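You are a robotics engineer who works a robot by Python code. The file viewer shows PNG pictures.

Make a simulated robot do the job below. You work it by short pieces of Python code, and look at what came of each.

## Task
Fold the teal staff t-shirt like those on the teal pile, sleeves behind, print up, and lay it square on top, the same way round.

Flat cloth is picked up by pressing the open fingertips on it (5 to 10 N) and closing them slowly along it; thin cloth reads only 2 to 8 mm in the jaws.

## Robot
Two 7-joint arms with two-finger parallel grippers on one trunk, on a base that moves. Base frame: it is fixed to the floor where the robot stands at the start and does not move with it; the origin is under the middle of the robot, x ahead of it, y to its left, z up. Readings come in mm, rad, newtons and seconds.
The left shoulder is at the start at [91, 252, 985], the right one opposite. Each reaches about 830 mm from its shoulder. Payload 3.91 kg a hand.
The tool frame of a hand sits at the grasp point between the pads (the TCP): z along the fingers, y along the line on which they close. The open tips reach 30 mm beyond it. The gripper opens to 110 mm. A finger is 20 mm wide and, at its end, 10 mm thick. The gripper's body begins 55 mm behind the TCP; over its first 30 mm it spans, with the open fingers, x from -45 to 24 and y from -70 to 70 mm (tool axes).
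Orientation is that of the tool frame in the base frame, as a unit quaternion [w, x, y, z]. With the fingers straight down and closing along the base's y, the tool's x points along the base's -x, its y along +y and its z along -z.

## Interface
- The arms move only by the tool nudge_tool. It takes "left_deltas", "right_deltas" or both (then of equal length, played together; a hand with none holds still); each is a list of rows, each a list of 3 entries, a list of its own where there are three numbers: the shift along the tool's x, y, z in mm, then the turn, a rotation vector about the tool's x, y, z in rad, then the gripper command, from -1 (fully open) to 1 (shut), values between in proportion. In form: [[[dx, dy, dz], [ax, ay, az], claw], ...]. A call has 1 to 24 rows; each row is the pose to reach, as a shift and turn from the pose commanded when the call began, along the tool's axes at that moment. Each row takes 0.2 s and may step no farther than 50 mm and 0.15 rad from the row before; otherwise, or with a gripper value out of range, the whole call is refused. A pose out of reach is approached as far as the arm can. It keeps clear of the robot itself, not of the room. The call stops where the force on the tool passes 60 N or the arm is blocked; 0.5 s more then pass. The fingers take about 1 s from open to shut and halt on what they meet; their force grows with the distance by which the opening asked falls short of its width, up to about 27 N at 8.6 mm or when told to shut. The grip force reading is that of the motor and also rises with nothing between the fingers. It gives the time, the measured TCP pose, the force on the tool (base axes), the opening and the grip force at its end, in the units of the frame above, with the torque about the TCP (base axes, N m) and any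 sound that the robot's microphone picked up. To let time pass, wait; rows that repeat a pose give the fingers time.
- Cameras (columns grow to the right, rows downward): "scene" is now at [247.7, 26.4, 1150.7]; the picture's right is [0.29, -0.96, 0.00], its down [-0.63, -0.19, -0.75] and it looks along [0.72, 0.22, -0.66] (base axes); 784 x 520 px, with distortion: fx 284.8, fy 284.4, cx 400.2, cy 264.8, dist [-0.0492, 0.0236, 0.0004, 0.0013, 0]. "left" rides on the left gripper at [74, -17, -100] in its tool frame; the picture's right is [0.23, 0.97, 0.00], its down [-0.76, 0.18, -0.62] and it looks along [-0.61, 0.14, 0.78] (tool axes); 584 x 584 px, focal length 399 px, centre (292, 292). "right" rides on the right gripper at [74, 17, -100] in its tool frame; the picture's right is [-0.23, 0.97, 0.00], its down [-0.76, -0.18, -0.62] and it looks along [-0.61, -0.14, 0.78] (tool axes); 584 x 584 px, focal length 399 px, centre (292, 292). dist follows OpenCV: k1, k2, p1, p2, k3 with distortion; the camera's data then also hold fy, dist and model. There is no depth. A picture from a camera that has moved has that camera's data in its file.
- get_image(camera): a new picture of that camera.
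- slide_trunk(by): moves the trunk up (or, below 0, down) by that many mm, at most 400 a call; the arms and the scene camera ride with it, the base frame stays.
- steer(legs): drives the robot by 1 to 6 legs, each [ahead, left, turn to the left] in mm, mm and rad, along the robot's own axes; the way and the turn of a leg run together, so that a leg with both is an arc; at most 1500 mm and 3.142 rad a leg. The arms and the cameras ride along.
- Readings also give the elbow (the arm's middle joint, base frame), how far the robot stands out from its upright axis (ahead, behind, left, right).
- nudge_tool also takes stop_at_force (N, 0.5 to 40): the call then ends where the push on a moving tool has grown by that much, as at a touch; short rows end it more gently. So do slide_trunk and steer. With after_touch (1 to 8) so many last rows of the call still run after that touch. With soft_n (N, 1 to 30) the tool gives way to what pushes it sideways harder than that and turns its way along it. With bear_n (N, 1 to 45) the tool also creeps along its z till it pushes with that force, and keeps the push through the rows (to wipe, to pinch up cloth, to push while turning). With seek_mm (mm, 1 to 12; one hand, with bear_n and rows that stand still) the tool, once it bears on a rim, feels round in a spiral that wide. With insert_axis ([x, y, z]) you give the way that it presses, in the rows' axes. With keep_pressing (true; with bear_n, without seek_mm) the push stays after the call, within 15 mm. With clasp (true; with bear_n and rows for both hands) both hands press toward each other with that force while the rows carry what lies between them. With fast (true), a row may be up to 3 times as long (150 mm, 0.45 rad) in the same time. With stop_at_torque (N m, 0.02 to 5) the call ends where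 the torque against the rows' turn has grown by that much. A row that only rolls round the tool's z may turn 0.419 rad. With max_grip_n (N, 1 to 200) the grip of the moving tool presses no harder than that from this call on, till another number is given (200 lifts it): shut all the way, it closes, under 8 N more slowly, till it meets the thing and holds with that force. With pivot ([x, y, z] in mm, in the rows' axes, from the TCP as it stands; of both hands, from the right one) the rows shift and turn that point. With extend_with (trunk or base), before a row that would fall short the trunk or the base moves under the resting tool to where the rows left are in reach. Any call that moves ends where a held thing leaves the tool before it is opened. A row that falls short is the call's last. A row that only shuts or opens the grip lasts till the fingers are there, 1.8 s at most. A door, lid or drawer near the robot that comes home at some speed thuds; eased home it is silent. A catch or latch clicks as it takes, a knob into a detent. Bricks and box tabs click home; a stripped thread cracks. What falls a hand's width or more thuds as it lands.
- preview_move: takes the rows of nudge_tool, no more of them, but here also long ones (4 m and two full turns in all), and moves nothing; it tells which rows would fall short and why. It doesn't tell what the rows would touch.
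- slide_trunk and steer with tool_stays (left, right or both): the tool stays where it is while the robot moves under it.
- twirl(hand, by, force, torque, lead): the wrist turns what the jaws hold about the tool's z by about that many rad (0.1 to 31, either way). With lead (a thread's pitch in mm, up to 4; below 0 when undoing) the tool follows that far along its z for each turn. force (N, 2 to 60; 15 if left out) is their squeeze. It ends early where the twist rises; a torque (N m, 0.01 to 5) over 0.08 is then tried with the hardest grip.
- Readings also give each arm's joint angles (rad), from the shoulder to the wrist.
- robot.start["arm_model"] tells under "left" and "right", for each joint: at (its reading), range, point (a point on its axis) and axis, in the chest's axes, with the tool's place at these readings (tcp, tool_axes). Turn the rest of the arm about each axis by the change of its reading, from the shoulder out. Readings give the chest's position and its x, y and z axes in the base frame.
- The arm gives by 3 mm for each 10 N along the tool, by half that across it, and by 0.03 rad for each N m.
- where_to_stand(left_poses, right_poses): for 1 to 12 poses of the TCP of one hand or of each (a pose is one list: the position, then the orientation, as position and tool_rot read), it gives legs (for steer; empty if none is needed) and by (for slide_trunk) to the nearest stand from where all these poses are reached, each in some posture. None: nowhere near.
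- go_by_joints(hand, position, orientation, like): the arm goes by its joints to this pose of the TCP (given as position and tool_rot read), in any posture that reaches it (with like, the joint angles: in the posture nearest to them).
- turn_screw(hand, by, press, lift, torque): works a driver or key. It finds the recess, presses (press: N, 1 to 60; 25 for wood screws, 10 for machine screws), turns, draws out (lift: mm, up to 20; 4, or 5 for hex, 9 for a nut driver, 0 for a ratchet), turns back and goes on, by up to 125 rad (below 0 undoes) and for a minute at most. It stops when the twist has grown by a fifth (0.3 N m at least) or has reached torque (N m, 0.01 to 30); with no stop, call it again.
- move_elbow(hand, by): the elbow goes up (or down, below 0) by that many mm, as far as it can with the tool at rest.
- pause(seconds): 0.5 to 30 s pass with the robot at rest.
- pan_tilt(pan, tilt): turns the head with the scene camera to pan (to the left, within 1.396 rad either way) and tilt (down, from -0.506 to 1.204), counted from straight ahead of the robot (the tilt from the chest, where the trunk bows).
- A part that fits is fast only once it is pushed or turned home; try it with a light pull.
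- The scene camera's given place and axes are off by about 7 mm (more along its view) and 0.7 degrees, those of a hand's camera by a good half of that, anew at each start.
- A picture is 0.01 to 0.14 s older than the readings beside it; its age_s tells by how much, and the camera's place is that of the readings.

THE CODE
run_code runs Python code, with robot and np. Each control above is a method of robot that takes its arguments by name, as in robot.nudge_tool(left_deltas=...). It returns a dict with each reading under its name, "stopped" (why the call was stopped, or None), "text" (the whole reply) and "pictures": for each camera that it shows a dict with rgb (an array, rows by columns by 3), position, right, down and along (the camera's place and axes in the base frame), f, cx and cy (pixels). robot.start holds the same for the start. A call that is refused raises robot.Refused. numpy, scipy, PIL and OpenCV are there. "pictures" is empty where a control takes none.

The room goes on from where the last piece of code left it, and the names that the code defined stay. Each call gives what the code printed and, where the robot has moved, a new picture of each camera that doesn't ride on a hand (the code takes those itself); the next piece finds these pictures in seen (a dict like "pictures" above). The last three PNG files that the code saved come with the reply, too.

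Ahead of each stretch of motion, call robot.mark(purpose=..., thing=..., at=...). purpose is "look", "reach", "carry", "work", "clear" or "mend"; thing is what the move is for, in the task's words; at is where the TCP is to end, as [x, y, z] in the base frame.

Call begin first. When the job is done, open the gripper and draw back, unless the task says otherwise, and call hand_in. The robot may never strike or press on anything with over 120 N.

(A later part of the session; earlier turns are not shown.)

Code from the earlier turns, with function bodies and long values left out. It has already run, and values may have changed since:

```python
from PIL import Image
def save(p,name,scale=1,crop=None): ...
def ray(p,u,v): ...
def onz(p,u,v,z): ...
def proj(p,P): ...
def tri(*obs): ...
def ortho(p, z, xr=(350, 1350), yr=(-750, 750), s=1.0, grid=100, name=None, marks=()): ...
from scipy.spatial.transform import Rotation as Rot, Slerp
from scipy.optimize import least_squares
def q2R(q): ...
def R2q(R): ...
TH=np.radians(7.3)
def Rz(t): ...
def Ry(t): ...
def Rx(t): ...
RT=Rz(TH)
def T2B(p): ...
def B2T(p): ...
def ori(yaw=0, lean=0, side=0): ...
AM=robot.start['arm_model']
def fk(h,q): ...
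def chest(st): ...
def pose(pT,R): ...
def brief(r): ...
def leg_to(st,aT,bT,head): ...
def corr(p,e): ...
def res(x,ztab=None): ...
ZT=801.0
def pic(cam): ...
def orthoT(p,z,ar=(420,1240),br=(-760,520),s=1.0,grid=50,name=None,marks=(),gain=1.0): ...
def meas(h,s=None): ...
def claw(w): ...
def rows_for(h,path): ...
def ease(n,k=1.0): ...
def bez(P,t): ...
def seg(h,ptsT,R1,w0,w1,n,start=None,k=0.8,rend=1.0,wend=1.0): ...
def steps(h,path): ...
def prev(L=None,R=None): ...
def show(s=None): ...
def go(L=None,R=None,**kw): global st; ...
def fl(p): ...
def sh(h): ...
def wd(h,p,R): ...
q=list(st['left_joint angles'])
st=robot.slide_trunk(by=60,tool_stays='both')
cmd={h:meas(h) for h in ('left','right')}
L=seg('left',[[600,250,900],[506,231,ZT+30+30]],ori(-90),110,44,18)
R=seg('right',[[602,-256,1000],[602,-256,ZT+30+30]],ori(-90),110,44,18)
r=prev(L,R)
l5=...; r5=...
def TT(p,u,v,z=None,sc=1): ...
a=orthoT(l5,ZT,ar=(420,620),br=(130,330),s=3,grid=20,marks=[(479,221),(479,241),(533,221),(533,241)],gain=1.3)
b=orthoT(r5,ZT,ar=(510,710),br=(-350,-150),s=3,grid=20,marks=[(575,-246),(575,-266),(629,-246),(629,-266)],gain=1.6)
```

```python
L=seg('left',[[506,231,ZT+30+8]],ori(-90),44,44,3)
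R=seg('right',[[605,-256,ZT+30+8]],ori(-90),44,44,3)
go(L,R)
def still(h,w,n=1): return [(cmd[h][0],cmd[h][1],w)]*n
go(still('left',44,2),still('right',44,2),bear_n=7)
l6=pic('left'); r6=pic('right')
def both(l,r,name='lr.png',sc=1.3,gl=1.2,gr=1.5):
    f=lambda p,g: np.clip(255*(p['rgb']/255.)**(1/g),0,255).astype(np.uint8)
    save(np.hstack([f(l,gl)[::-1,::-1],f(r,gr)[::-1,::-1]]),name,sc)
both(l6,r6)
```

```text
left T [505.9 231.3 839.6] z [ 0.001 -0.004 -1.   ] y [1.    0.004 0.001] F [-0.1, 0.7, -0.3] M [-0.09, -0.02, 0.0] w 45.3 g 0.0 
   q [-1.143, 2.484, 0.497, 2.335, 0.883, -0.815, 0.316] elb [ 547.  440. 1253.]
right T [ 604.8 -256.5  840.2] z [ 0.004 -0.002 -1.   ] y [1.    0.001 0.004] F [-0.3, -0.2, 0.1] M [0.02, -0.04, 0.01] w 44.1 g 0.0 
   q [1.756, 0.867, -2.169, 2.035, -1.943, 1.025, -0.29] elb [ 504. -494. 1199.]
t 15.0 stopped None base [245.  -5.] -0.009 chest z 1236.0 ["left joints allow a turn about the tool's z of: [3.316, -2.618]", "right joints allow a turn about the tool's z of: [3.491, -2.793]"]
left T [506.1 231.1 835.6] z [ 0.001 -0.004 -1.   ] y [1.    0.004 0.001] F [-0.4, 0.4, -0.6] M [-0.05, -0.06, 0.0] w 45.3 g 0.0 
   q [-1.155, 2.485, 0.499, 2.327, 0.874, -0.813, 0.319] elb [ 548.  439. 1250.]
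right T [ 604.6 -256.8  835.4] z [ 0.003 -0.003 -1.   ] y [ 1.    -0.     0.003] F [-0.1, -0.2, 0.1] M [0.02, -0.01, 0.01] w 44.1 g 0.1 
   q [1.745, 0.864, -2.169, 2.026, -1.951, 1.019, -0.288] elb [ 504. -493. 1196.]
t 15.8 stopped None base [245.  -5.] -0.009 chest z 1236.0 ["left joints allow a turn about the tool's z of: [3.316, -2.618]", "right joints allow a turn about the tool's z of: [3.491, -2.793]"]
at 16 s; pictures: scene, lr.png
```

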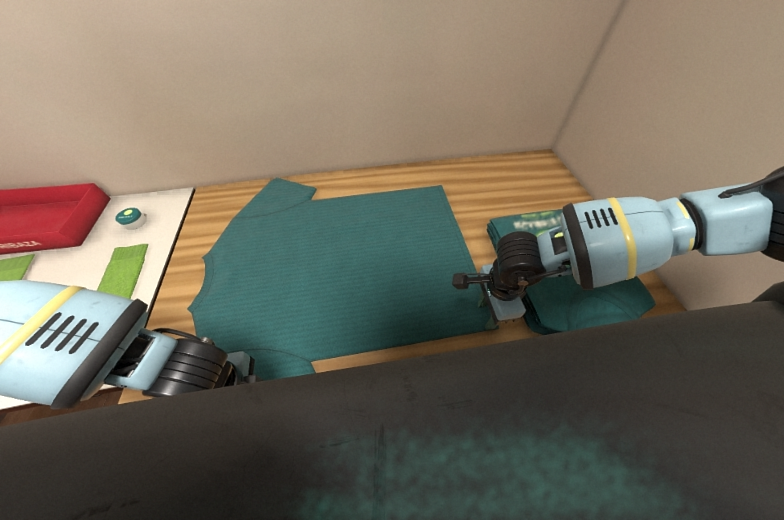

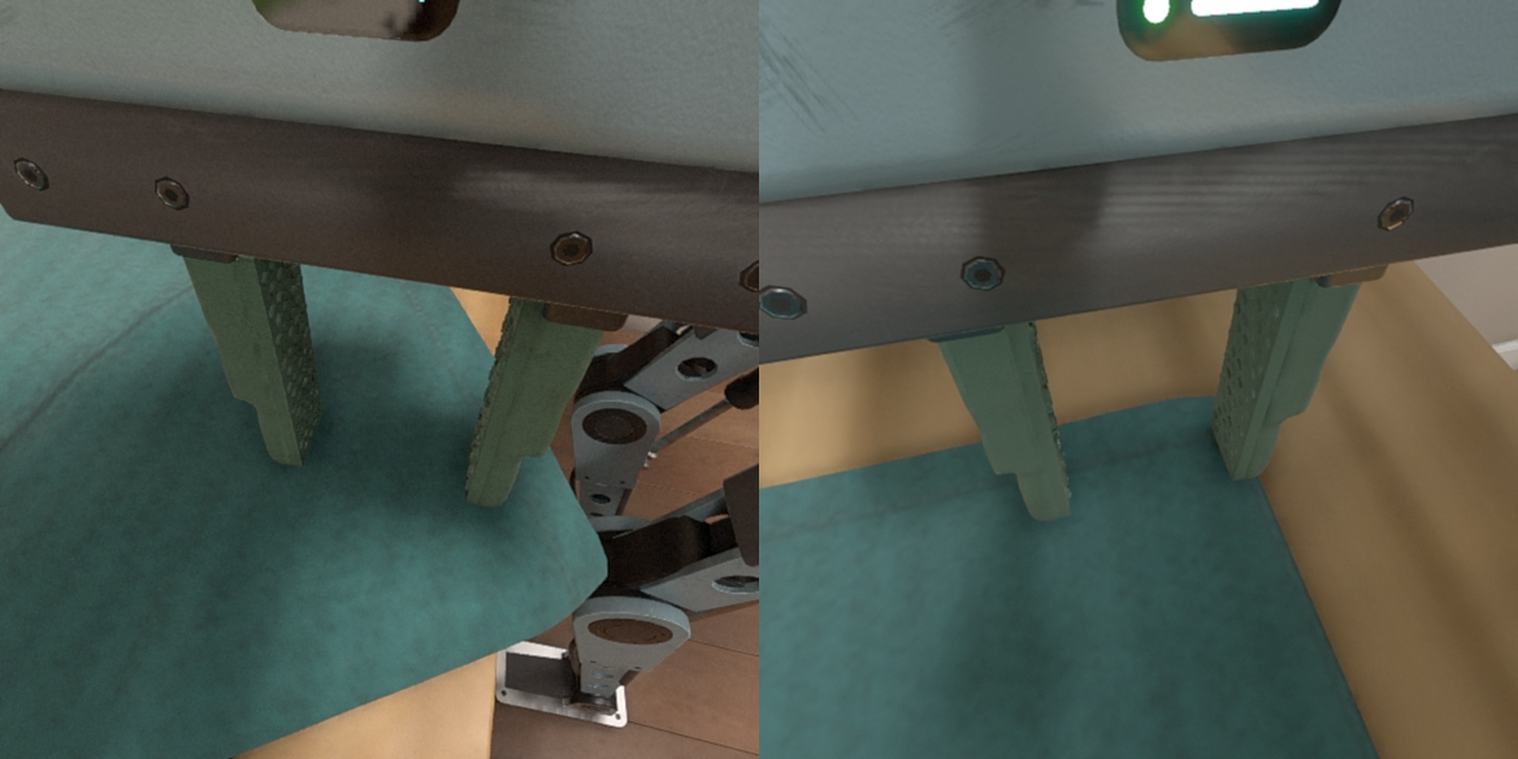

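```python
go(still('left',44,7),still('right',44,7),bear_n=7)
both(pic('left'),pic('right'))
```

```text
left T [506.  230.7 831.6] z [ 0.004 -0.002 -1.   ] y [1.    0.004 0.004] F [0.1, 2.0, 7.0] M [-0.02, -0.1, 0.02] w 44.1 g 0.3 
   q [-1.169, 2.491, 0.503, 2.316, 0.864, -0.813, 0.326] elb [ 549.  438. 1246.]
right T [ 604.7 -256.7  830.1] z [ 0.003 -0.003 -1.   ] y [ 1.    -0.     0.003] F [-0.9, -1.3, 6.9] M [-0.04, -0.01, 0.0] w 44.1 g 0.1 
   q [1.731, 0.857, -2.169, 2.012, -1.96, 1.011, -0.286] elb [ 506. -491. 1193.]
t 17.3 stopped None base [245.  -5.] -0.009 chest z 1236.0 ["left joints allow a turn about the tool's z of: [3.316, -2.618]", "right joints allow a turn about the tool's z of: [3.491, -2.793]"]
at 17 s; pictures: scene, lr.png
```

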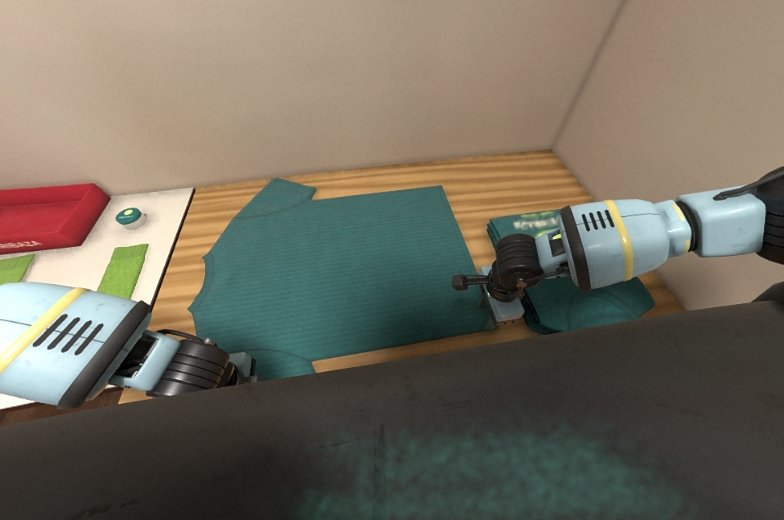

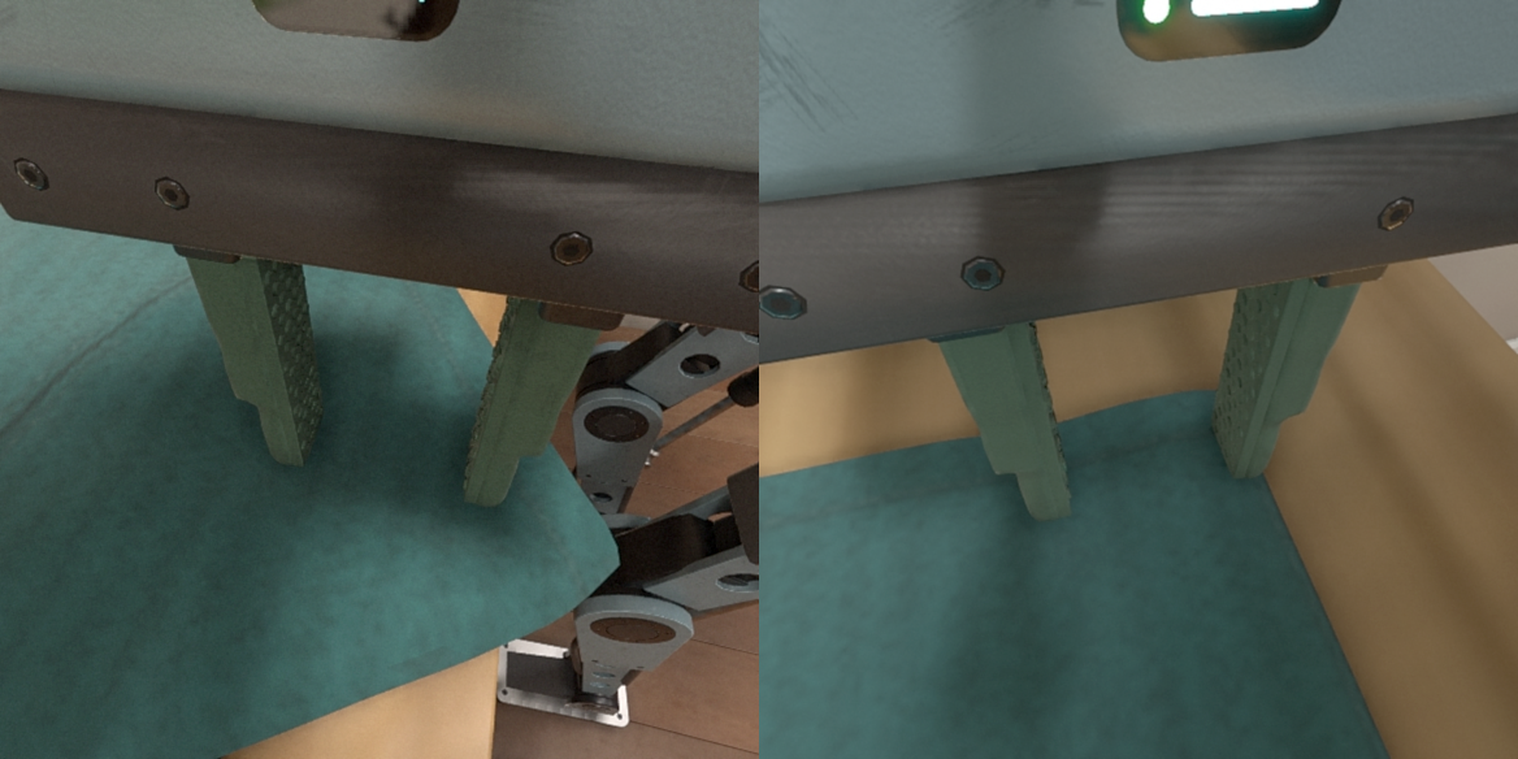

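```python
def pinch(h,w0,dirT,ws=None,share=0.5):
    ws=ws or [w for w in np.arange(w0-6,6,-6)]+[0,0,0]
    p0,R0=cmd[h]; d=T2B(dirT)
    return [(p0+d*share*(w0-max(w,4)),R0,w) for w in ws]
robot.mark(purpose='reach',thing='near sleeve and hem corner of the teal t-shirt',at=fl([526,231,ZT+30]))
go(pinch('left',44,[1,0,0]),pinch('right',44,[1,0,0]),bear_n=7)
both(pic('left'),pic('right'))
```

```text
left T [524.6 230.6 831.7] z [ 0.001 -0.001 -1.   ] y [1.    0.004 0.001] F [-2.2, 0.3, 7.9] M [-0.1, 0.02, 0.02] w 3.6 g 20.5 
   q [-1.143, 2.515, 0.497, 2.264, 0.937, -0.766, 0.265] elb [ 553.  431. 1255.]
right T [ 624.3 -256.1  830. ] z [ 0.003 -0.    -1.   ] y [ 1.    -0.     0.003] F [-1.9, -0.3, 7.3] M [0.02, 0.0, 0.0] w 8.1 g 3.7 
   q [1.73, 0.831, -2.15, 1.944, -1.904, 1.004, -0.346] elb [ 511. -485. 1193.]
t 19.3 stopped None base [245.  -5.] -0.009 chest z 1236.1 ["left joints allow a turn about the tool's z of: [3.316, -2.618]", "right joints allow a turn about the tool's z of: [3.491, -2.793]"]
at 19 s; pictures: scene, lr.png
```

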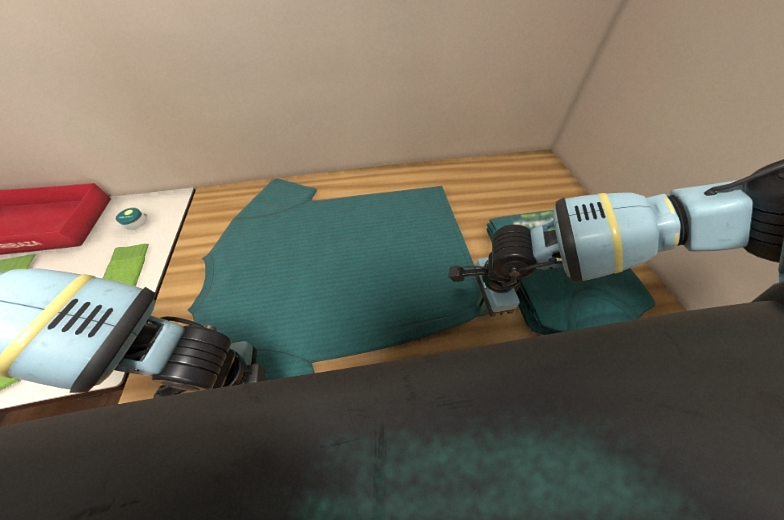

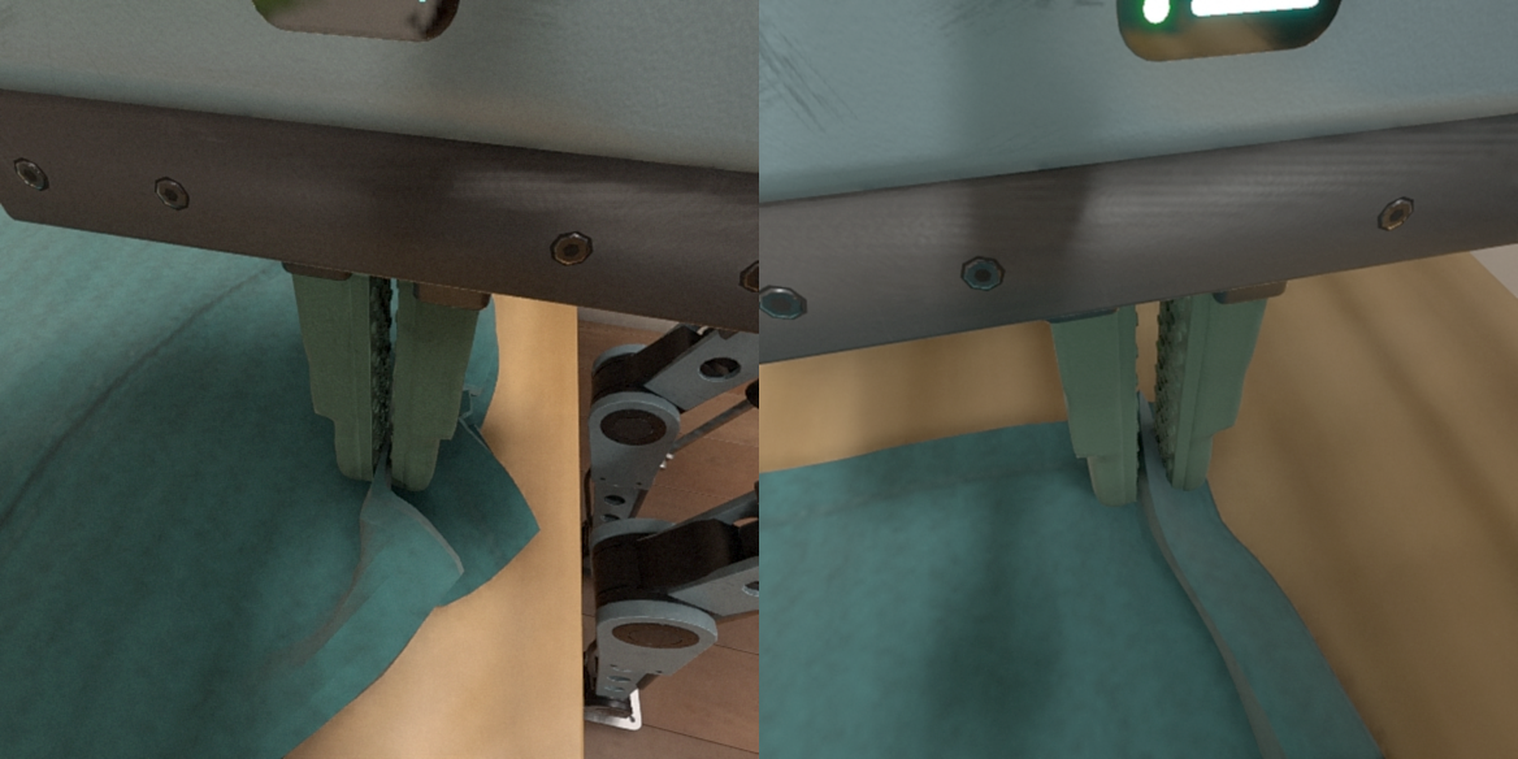

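```python
def arc(h,p1T,height,R1,n,w=0,k=0.7):
    p0,R0=cmd[h]; p1=T2B(p1T); rv=Rot.from_matrix(R0.T@R1).as_rotvec(); out=[]
    for t in ease(n,k):
        s=0.5-0.5*np.cos(np.pi*t)
        p=p0+(p1-p0)*s; p=p+np.array([0,0,height*np.sin(np.pi*t)])
        out.append((p,R0@Rot.from_rotvec(rv*t).as_matrix(),w))
    return out
robot.mark(purpose='work',thing='fold the near side and sleeve of the teal t-shirt',at=fl([822,231,ZT+30+16]))
L=still('left',0,1)+arc('left',[822,231,ZT+30+16],108,ori(-90),19)
R=still('right',0,1)+arc('right',[736,-256,ZT+30+14],40,ori(-90),19)
r=prev(L,R)
if 'short' not in r['text']:
    go(L,R)
    l7=pic('left'); r7=pic('right'); both(l7,r7); s7=pic('scene'); orthoT(s7,ZT+3,name='o.png',br=(-420,520),s=1.4,gain=1.3)
```

```text
L (np.float64(34.4), 0.0)
R (np.float64(13.0), 0.0)
left hand would fall short: row 14, 15, 16, 17, 18, 19, 20 (row 14: joint 1, 2 at its end (1 is at the shoulder); short by 8.0 mm and 0.0 rad; another posture of the arm reaches the last pose; with extend_with the robot looks for a place from which the rows are in reach)
at 19 s; pictures: scene
```

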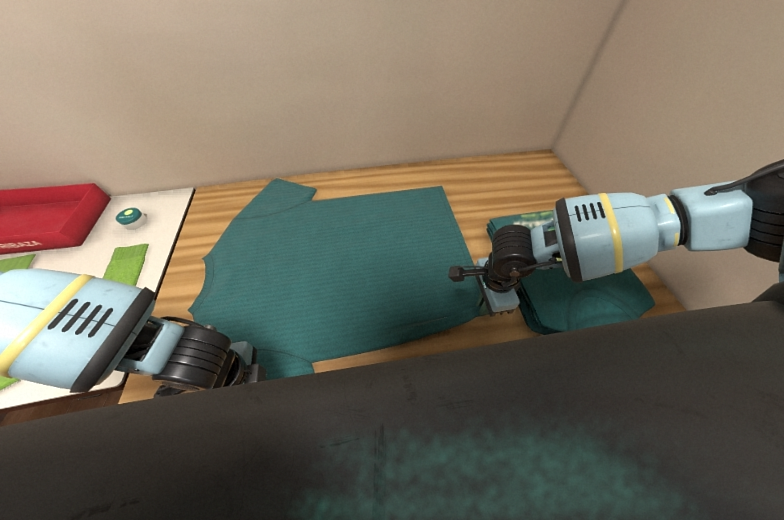

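```python
def tp(a,b,R,z=None):
    # TCP position (table frame) for tips at a,b,z
    return np.array([a,b,ZT if z is None else z])-30*(RT.T@R)[:,2]
def wts(L=None,R=None):
    kw={}
    if L: kw['left_poses']=[pose(p,R_) for p,R_ in L]
    if R: kw['right_poses']=[pose(p,R_) for p,R_ in R]
    w=robot.where_to_stand(**kw)
    x,y,h=st['robot x, y, heading']; P=np.array([x,y,0.])
    if w['legs'] is None: print('None'); return
    for l in w['legs']:
        P=P+Rz(h+l[2]/2)@np.array([l[0],l[1],0]); h+=l[2]
    print('stand',B2T(P)[:2].round(),'heading',round(np.degrees(h-TH)),'trunk',w['by'],w['legs'])
for aL,aR in ((1040,1040),(1080,1040),(1110,1040),(1140,1040),(1080,1080),(1110,1110),(1140,1140)):
    print(aL,aR,end=' '); wts([([aL,230,ZT+30],ori(-90))],[([aR,-256,ZT+30],ori(-90))])
for lean in (20,30,40):
    R_=ori(0,lean); print(lean,end=' '); wts([(tp(1165,240,R_),R_)],[([1040,-256,ZT+30],ori(-90))])
```

```text
1040 1040 stand [395.  -7.] heading -1 trunk -200.0 [[150.0, 0.0, 0.0]]
1080 1040 stand [395.  -7.] heading -1 trunk -200.0 [[150.0, 0.0, 0.0]]
1110 1040 None
1140 1040 None
1080 1080 stand [395.  -7.] heading -1 trunk -200.0 [[150.0, 0.0, 0.0]]
1110 1110 None
1140 1140 None
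20 stand [395.  -7.] heading -1 trunk -200.0 [[150.0, 0.0, 0.0]]
30 stand [395.  -7.] heading -1 trunk -200.0 [[150.0, 0.0, 0.0]]
40 stand [395.  -7.] heading -1 trunk -200.0 [[150.0, 0.0, 0.0]]
at 19 s; pictures: scene
```

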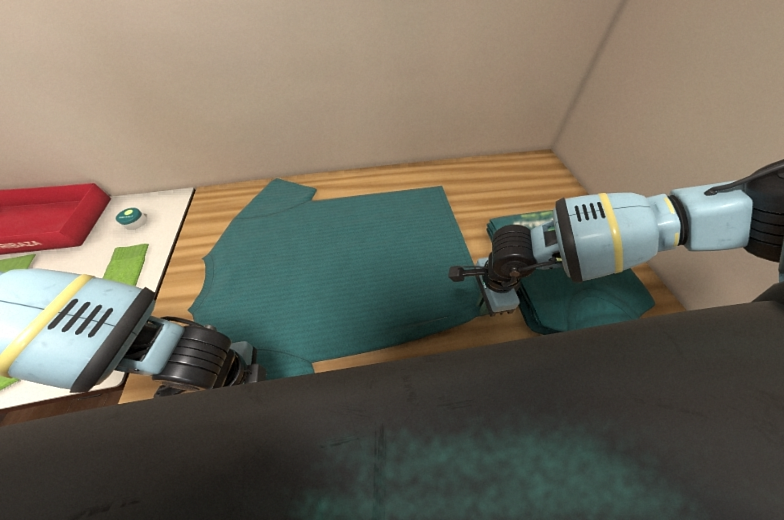

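```python
l8=pic('left')
save(np.clip(255*(l5['rgb']/255.)**(1/1.6),0,255).astype(np.uint8),'a.png',4,crop=(0,0,240,380))
save(np.clip(255*(l8['rgb']/255.)**(1/1.6),0,255).astype(np.uint8),'b.png',4,crop=(0,0,240,380))
def atb(p,u,v,b):
    o,r=ray(p,u,v); o=B2T(o); r=B2T(r); return (o+r*(b-o[1])/r[1]).round()
print('foot',TT(l5,305,65,z=20,sc=1.5),TT(l5,162,38,z=20,sc=1.5))
for b in (200,150,100): print(b,'knee',atb(l5,160/1.5,140/1.5,b),'kneefront',atb(l5,222/1.5,140/1.5,b),'block',atb(l5,50/1.5,215/1.5,b),atb(l5,57/1.5,295/1.5,b))
for b in (-50,-100,-150): print(b,'knee2',atb(l5,175/1.5,368/1.5,b),'thigh',atb(l5,0,470/1.5,b))
```

```text
foot [342.7 160.3  20. ] [157.6 147.7  20. ]
200 knee [361. 200. 609.] kneefront [387. 200. 582.] block [363. 200. 729.] [391. 200. 785.]
150 knee [302. 150. 445.] kneefront [339. 150. 406.] block [304. 150. 622.] [346. 150. 703.]
100 knee [243. 100. 282.] kneefront [292. 100. 230.] block [246. 100. 514.] [301. 100. 622.]
-50 knee2 [313. -50. 466.] thigh [244. -50. 632.]
-100 knee2 [ 289. -100.  397.] thigh [ 210. -100.  586.]
-150 knee2 [ 264. -150.  328.] thigh [ 176. -150.  540.]
at 19 s; pictures: a.png, b.png
```

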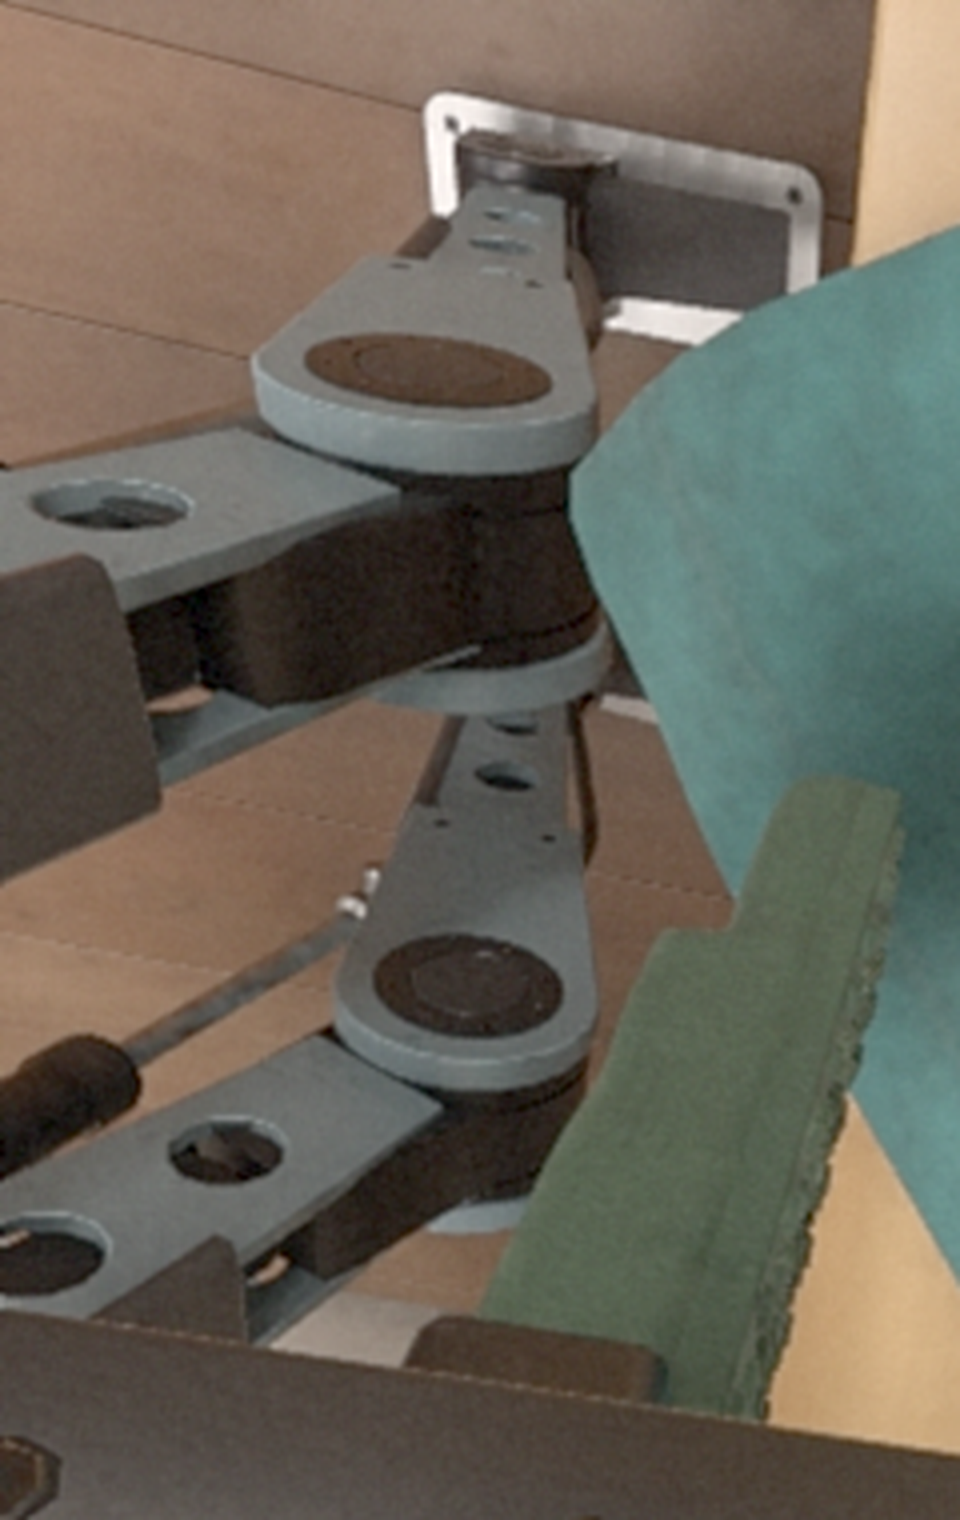

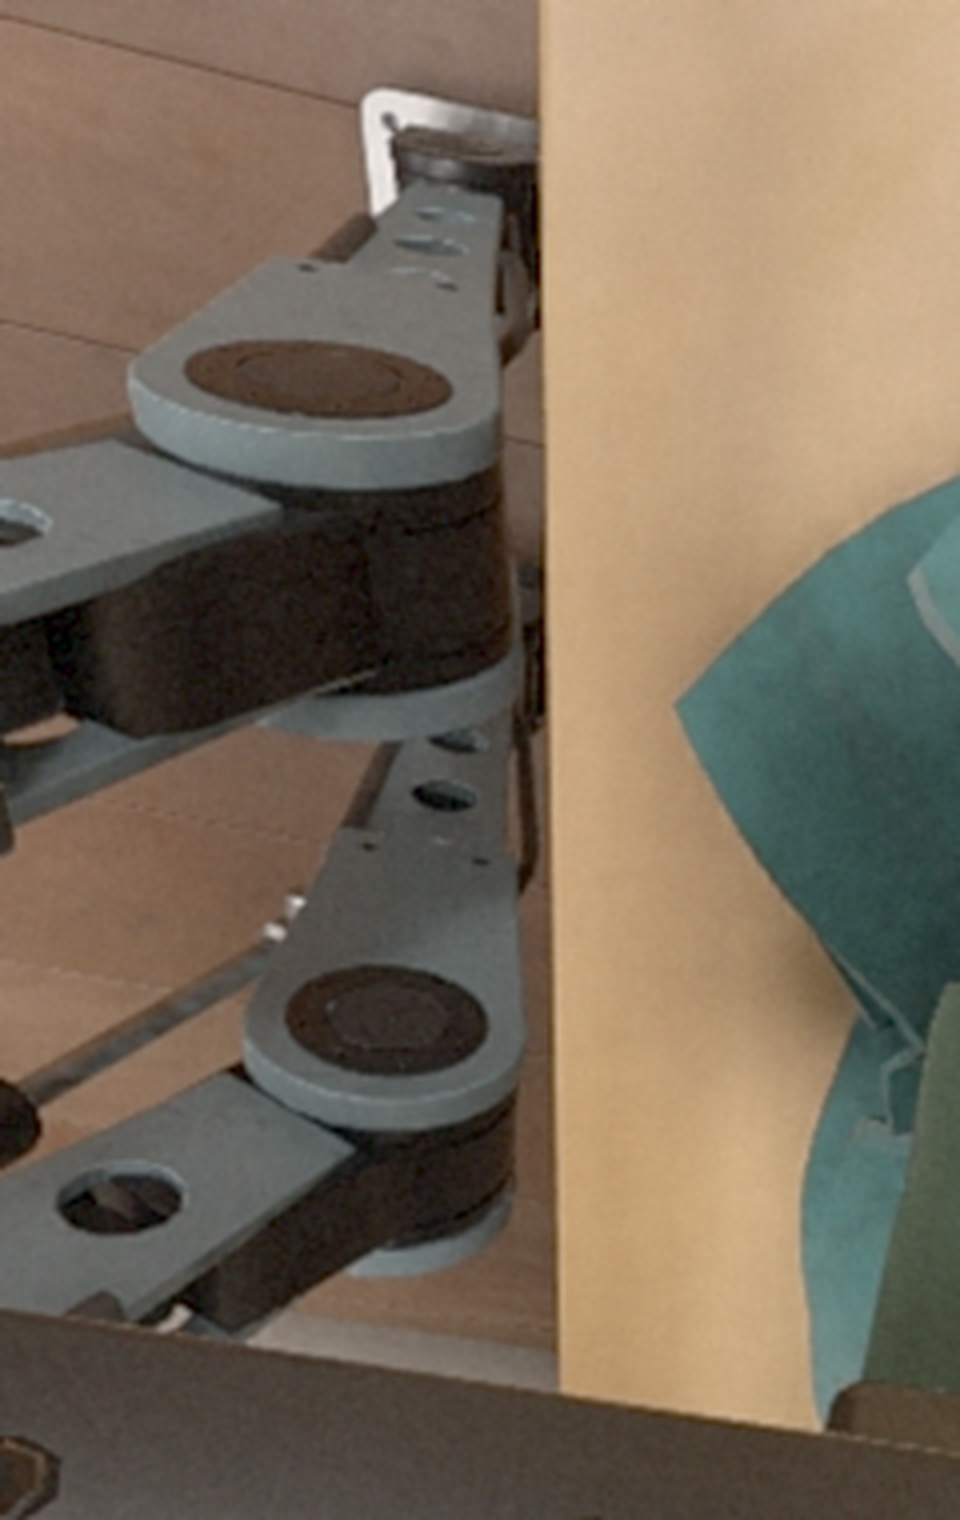

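```python
def chest_at(a,b,hd=0,s=None):
    s=s or st; c,C=chest(s); x,y,h=s['robot x, y, heading']
    Rr=Rz(TH+np.radians(hd)-h); o=T2B([a,b,0])
    return Rr@(c-np.array([x,y,0]))+o, Rr@C
def ik(h,p,R,q0,ch=None,margin=0.02,wq=0.02):
    c,C=ch or chest(st); pl=C.T@(p-c); Rl=C.T@R
    rg=np.array(AM[h]['range']); lo=rg[:,0]+margin; hi=rg[:,1]-margin
    q0=np.clip(q0,lo+1e-4,hi-1e-4)
    def f(q):
        pp,RR,_=fk(h,q); return np.r_[(pp-pl)/10,Rot.from_matrix(RR.T@Rl).as_rotvec()*20,wq*(q-q0)]
    s=least_squares(f,q0,bounds=(lo,hi)); pp,RR,pts=fk(h,s.x)
    return s.x,np.linalg.norm(pp-pl),np.linalg.norm(s.fun[3:6])/20,np.array([B2T(C@v+c) for v in pts])
for base in ((445,-5,0),(445,-50,0),(445,-50,-4),(445,-5,-6)):
    ch=chest_at(*base)
    for tgt in ((750,231,935),(830,231,838),(880,231,850),(900,231,900)):
        q,e,er,pts=ik('left',T2B(tgt),ori(-90),np.array(st['left_joint angles']),ch)
        print(base,tgt,q.round(2),round(e,1),round(er,3))
```

```text
(445, -5, 0) (750, 231, 935) [-0.82  2.44  0.55  2.36  1.36 -0.83 -0.03] 0.0 0.0
(445, -5, 0) (830, 231, 838) [-1.13  2.55  0.62  1.94  1.39 -0.73 -0.23] 2.1 0.007
(445, -5, 0) (880, 231, 850) [-1.13  2.55  0.69  1.8   1.56 -0.76 -0.44] 7.0 0.023
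(445, -5, 0) (900, 231, 900) [-1.11  2.5   0.83  1.77  1.63 -0.94 -0.53] 0.0 0.0
(445, -50, 0) (750, 231, 935) [-0.73  2.32  0.42  2.36  1.36 -0.82 -0.19] 0.0 0.0
(445, -50, 0) (830, 231, 838) [-1.1   2.45  0.56  1.93  1.4  -0.7  -0.34] 0.0 0.0
(445, -50, 0) (880, 231, 850) [-1.13  2.47  0.67  1.77  1.58 -0.77 -0.55] 0.0 0.0
(445, -50, 0) (900, 231, 900) [-1.09  2.41  0.8   1.77  1.64 -0.94 -0.63] 0.0 0.0
(445, -50, -4) (750, 231, 935) [-0.64  2.28  0.28  2.42  1.3  -0.78 -0.12] 0.0 0.0
(445, -50, -4) (830, 231, 838) [-1.05  2.4   0.47  1.99  1.35 -0.66 -0.27] 0.0 0.0
(445, -50, -4) (880, 231, 850) [-1.11  2.37  0.64  1.84  1.51 -0.78 -0.49] 0.0 0.0
(445, -50, -4) (900, 231, 900) [-1.04  2.32  0.72  1.84  1.61 -0.91 -0.59] 0.0 0.0
(445, -5, -6) (750, 231, 935) [-0.74  2.35  0.42  2.45  1.26 -0.82  0.07] 0.0 0.0
(445, -5, -6) (830, 231, 838) [-1.07  2.47  0.51  2.03  1.3  -0.68 -0.1 ] 0.0 0.0
(445, -5, -6) (880, 231, 850) [-1.12  2.43  0.65  1.87  1.48 -0.77 -0.35] 0.0 0.0
(445, -5, -6) (900, 231, 900) [-1.04  2.38  0.73  1.88  1.59 -0.9  -0.45] 0.0 0.0
at 19 s; pictures: none, as the robot has not moved
```

```python
def ell(h,p0,p1T,height,ts,R0=None,R1=None,w=0):
    p1=T2B(p1T); R0=cmd[h][1] if R0 is None else R0; R1=R0 if R1 is None else R1
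    rv=Rot.from_matrix(R0.T@R1).as_rotvec()
    return [(p0+(p1-p0)*(0.5-0.5*np.cos(np.pi*t))+np.array([0,0,height*np.sin(np.pi*t)]),R0@Rot.from_rotvec(rv*t).as_matrix(),w) for t in ts]
PL0=cmd['left'][0].copy(); PR0=cmd['right'][0].copy()
ts=0.66*ease(13,0.8)
L=ell('left',PL0,[822,231,ZT+46],108,ts,R1=ori(-90)); R=ell('right',PR0,[736,-256,ZT+44],40,ts,R1=ori(-90))
print(B2T(L[-1][0]),B2T(R[-1][0]))
r=prev(L,R)
if 'short' not in r['text']:
    robot.mark(purpose='work',thing='fold the near side and sleeve of the teal t-shirt',at=fl([822,231,ZT+46]))
    go(L,R)
    l7=pic('left'); r7=pic('right'); both(l7,r7); s7=pic('scene'); save(s7,'s.png',3,crop=(150,150,560,420))
```

```text
[744.9251 230.9007 937.6765] [ 707.0608 -256.0271  876.1654]
L (np.float64(33.2), 0.0)
R (np.float64(12.8), 0.0)
every row is in reach
left T [746.2 230.5 935.7] z [ 0.  0. -1.] y [1.    0.004 0.   ] F [-0.2, 0.8, 0.0] M [-0.13, -0.03, 0.01] w 3.6 g 20.8 
   q [-1.038, 2.56, 0.813, 1.628, 1.815, -0.974, -0.681] elb [ 560.  412. 1292.]
right T [ 707.7 -256.8  874.4] z [ 0.  0. -1.] y [ 1. -0.  0.] F [0.0, 0.0, 0.1] M [0.04, 0.0, -0.01] w 4.5 g 24.0 
   q [1.798, 0.754, -2.051, 1.709, -1.665, 1.084, -0.59] elb [ 532. -464. 1211.]
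t 22.4 stopped None base [245.  -5.] -0.009 chest z 1235.6 ["left joints allow a turn about the tool's z of: [2.269, -3.665]", "right joints allow a turn about the tool's z of: [3.491, -2.269]"]
at 23 s; pictures: scene, lr.png, s.png
```

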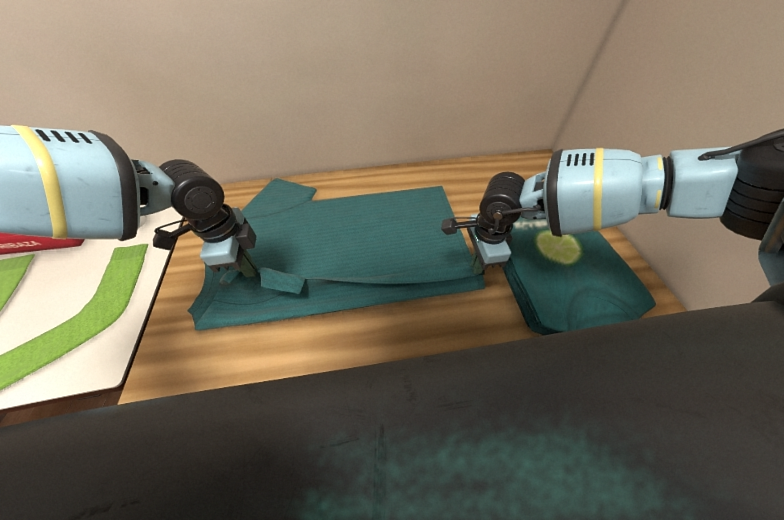

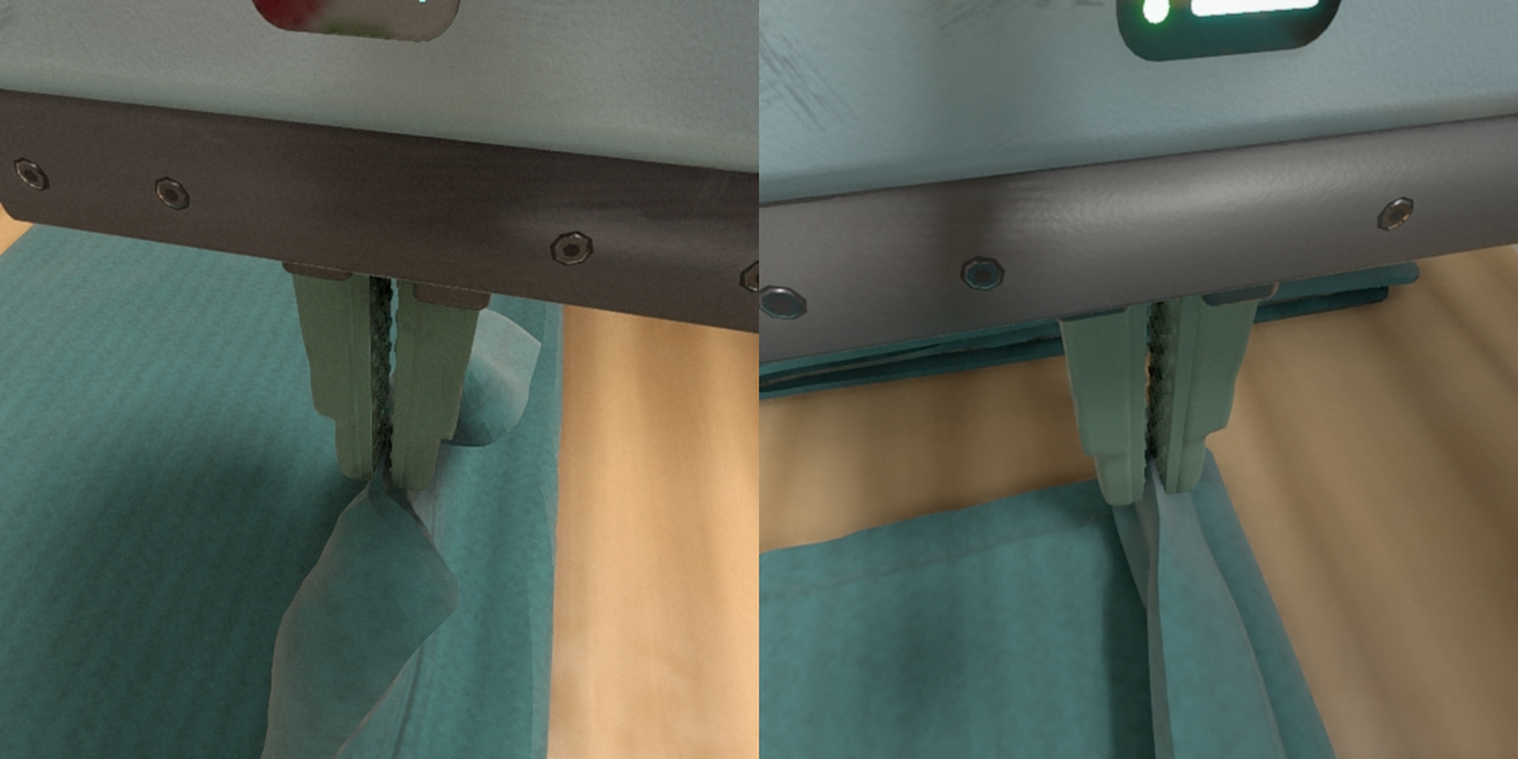

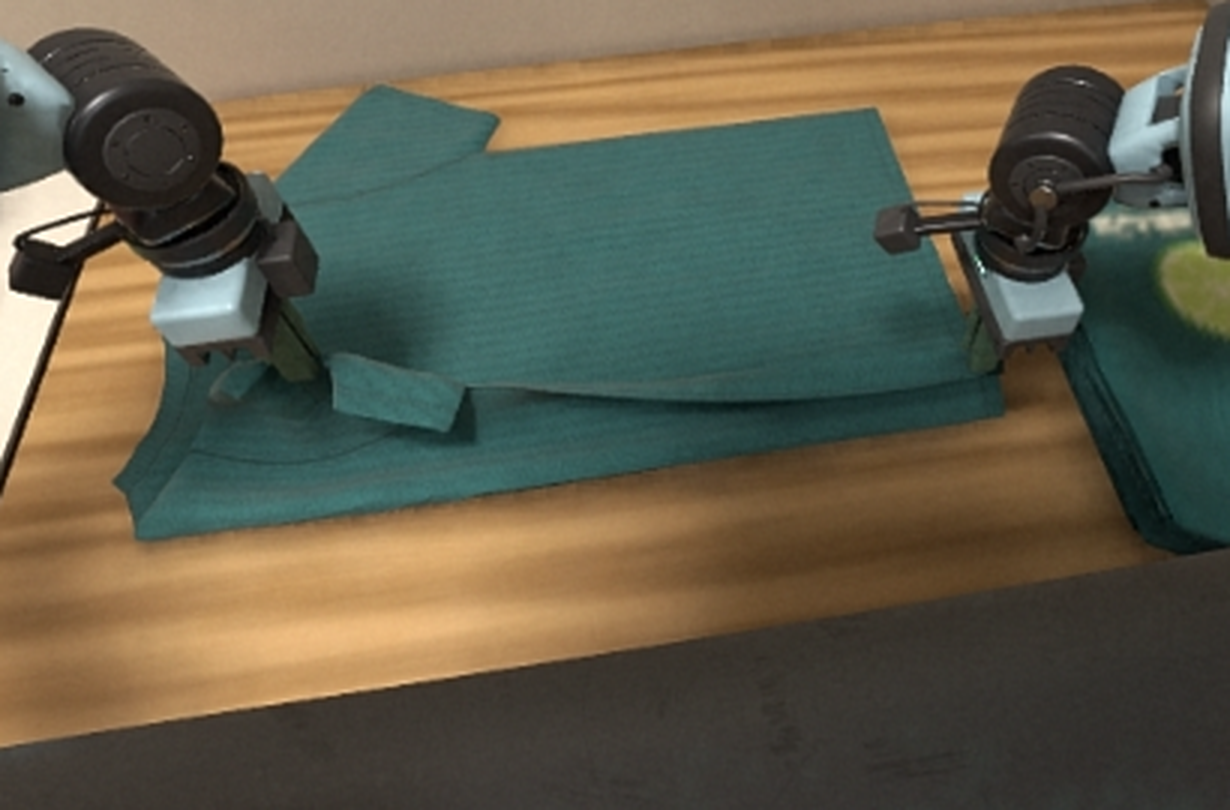

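```python
orthoT(s7,ZT+4,name='o.png',br=(-420,520),ar=(520,1240),s=1.5,gain=1.3);
print(TT(s7,150+140/3,150+540/3,z=ZT+5),TT(s7,150+600/3,150+477/3,z=ZT+5),TT(s7,150+1003/3,150+414/3,z=ZT+5))
f=lambda u,v,sc=1.3:(584-u/sc,584-v/sc)
print('L cam',TT(l7,*f(559,460),z=ZT+5),TT(l7,*f(548,755),z=ZT+5),'R cam',TT(r7,*f(1335-759,755),z=ZT+5),TT(r7,*f(1212-759,452),z=ZT+5))
```

```text
[678.3 388.3 806. ] [675.3  46.2 806. ] [ 677.9 -277.3  806. ]
L cam [672.4 159.2 806. ] [673.7 282.8 806. ] R cam [ 672.8 -182.8  806. ] [ 675.4 -278.7  806. ]
at 23 s; pictures: o.png
```

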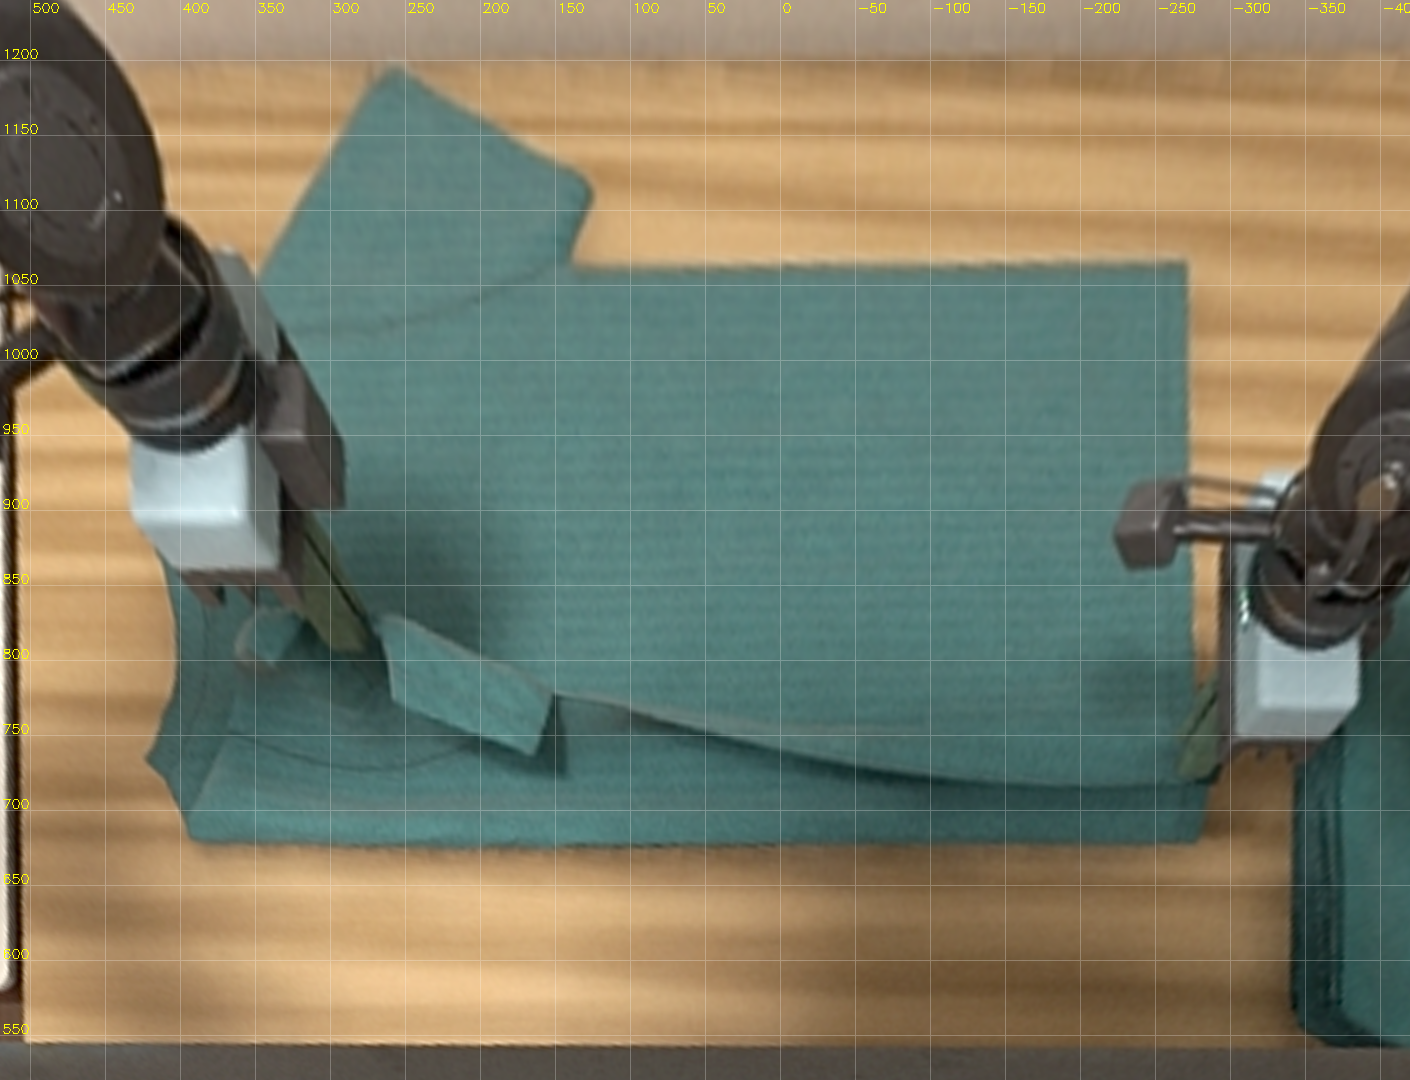

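```python
leg=leg_to(st,442,-55,TH); print(leg)
st=robot.steer(legs=[leg],tool_stays='both'); show()
cmd={h:meas(h) for h in ('left','right')}
L=seg('left',[[812,231,905],[830,231,ZT+42]],ori(-90),0,0,7)
R=seg('right',[[735,-256,866],[744,-256,ZT+42]],ori(-90),0,0,7)
r=prev(L,R)
```

```text
[197.31607563332548, -48.809577467952884, 0.009409035395586074]
left T [746.4 229.8 935.2] z [-0.002  0.006 -1.   ] y [ 1.    -0.003 -0.002] F [0.1, 0.8, -0.3] M [-0.12, 0.01, 0.02] w 3.6 g 19.7 
   q [-0.81, 2.204, 0.538, 2.363, 1.342, -0.946, -0.234] elb [ 663.  459. 1312.]
right T [ 706.6 -257.1  874. ] z [ 0.001 -0.002 -1.   ] y [ 1.    -0.001  0.001] F [-0.1, 0.2, 0.1] M [0.03, -0.01, -0.01] w 4.5 g 23.8 
   q [1.724, 0.853, -2.155, 2.386, -2.122, 1.19, 0.096] elb [ 707. -537. 1193.]
t 27.8 stopped None base [443. -51.] 0.004 chest z 1236.6 []
L (np.float64(25.7), 0.001)
R (np.float64(10.0), 0.001)
every row is in reach
at 28 s; pictures: scene
```

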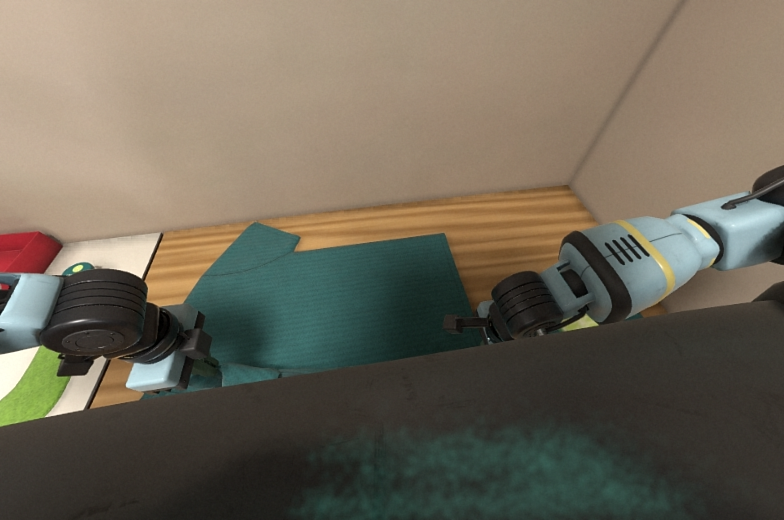

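```python
go(L,R)
l9=pic('left'); r9=pic('right'); both(l9,r9)
a=orthoT(l9,ZT+4,ar=(640,900),br=(40,340),s=2.5,grid=20,gain=1.3)
b=orthoT(r9,ZT+4,ar=(640,900),br=(-350,-150),s=2.5,grid=20,gain=1.6)
Image.fromarray(np.hstack([a,b])).save('o.png')
```

```text
left T [830.4 230.3 843.2] z [-0.004  0.002 -1.   ] y [ 1.    -0.006 -0.004] F [-0.3, 0.5, 0.4] M [-0.1, 0.01, 0.01] w 3.6 g 19.6 
   q [-1.11, 2.417, 0.6, 1.93, 1.415, -0.747, -0.387] elb [ 728.  409. 1262.]
right T [ 744.6 -256.1  843. ] z [ 0.001 -0.002 -1.   ] y [ 1.    -0.     0.001] F [-0.3, 0.1, 0.6] M [0.02, -0.04, -0.01] w 4.5 g 23.8 
   q [1.677, 0.805, -2.14, 2.213, -2.094, 1.119, -0.005] elb [ 716. -525. 1181.]
t 29.9 stopped None base [444. -51.] 0.004 chest z 1236.6 ["left joints allow a turn about the tool's z of: [2.618, -3.316]", "right joints allow a turn about the tool's z of: [3.316, -3.142]"]
at 30 s; pictures: scene, lr.png, o.png
```

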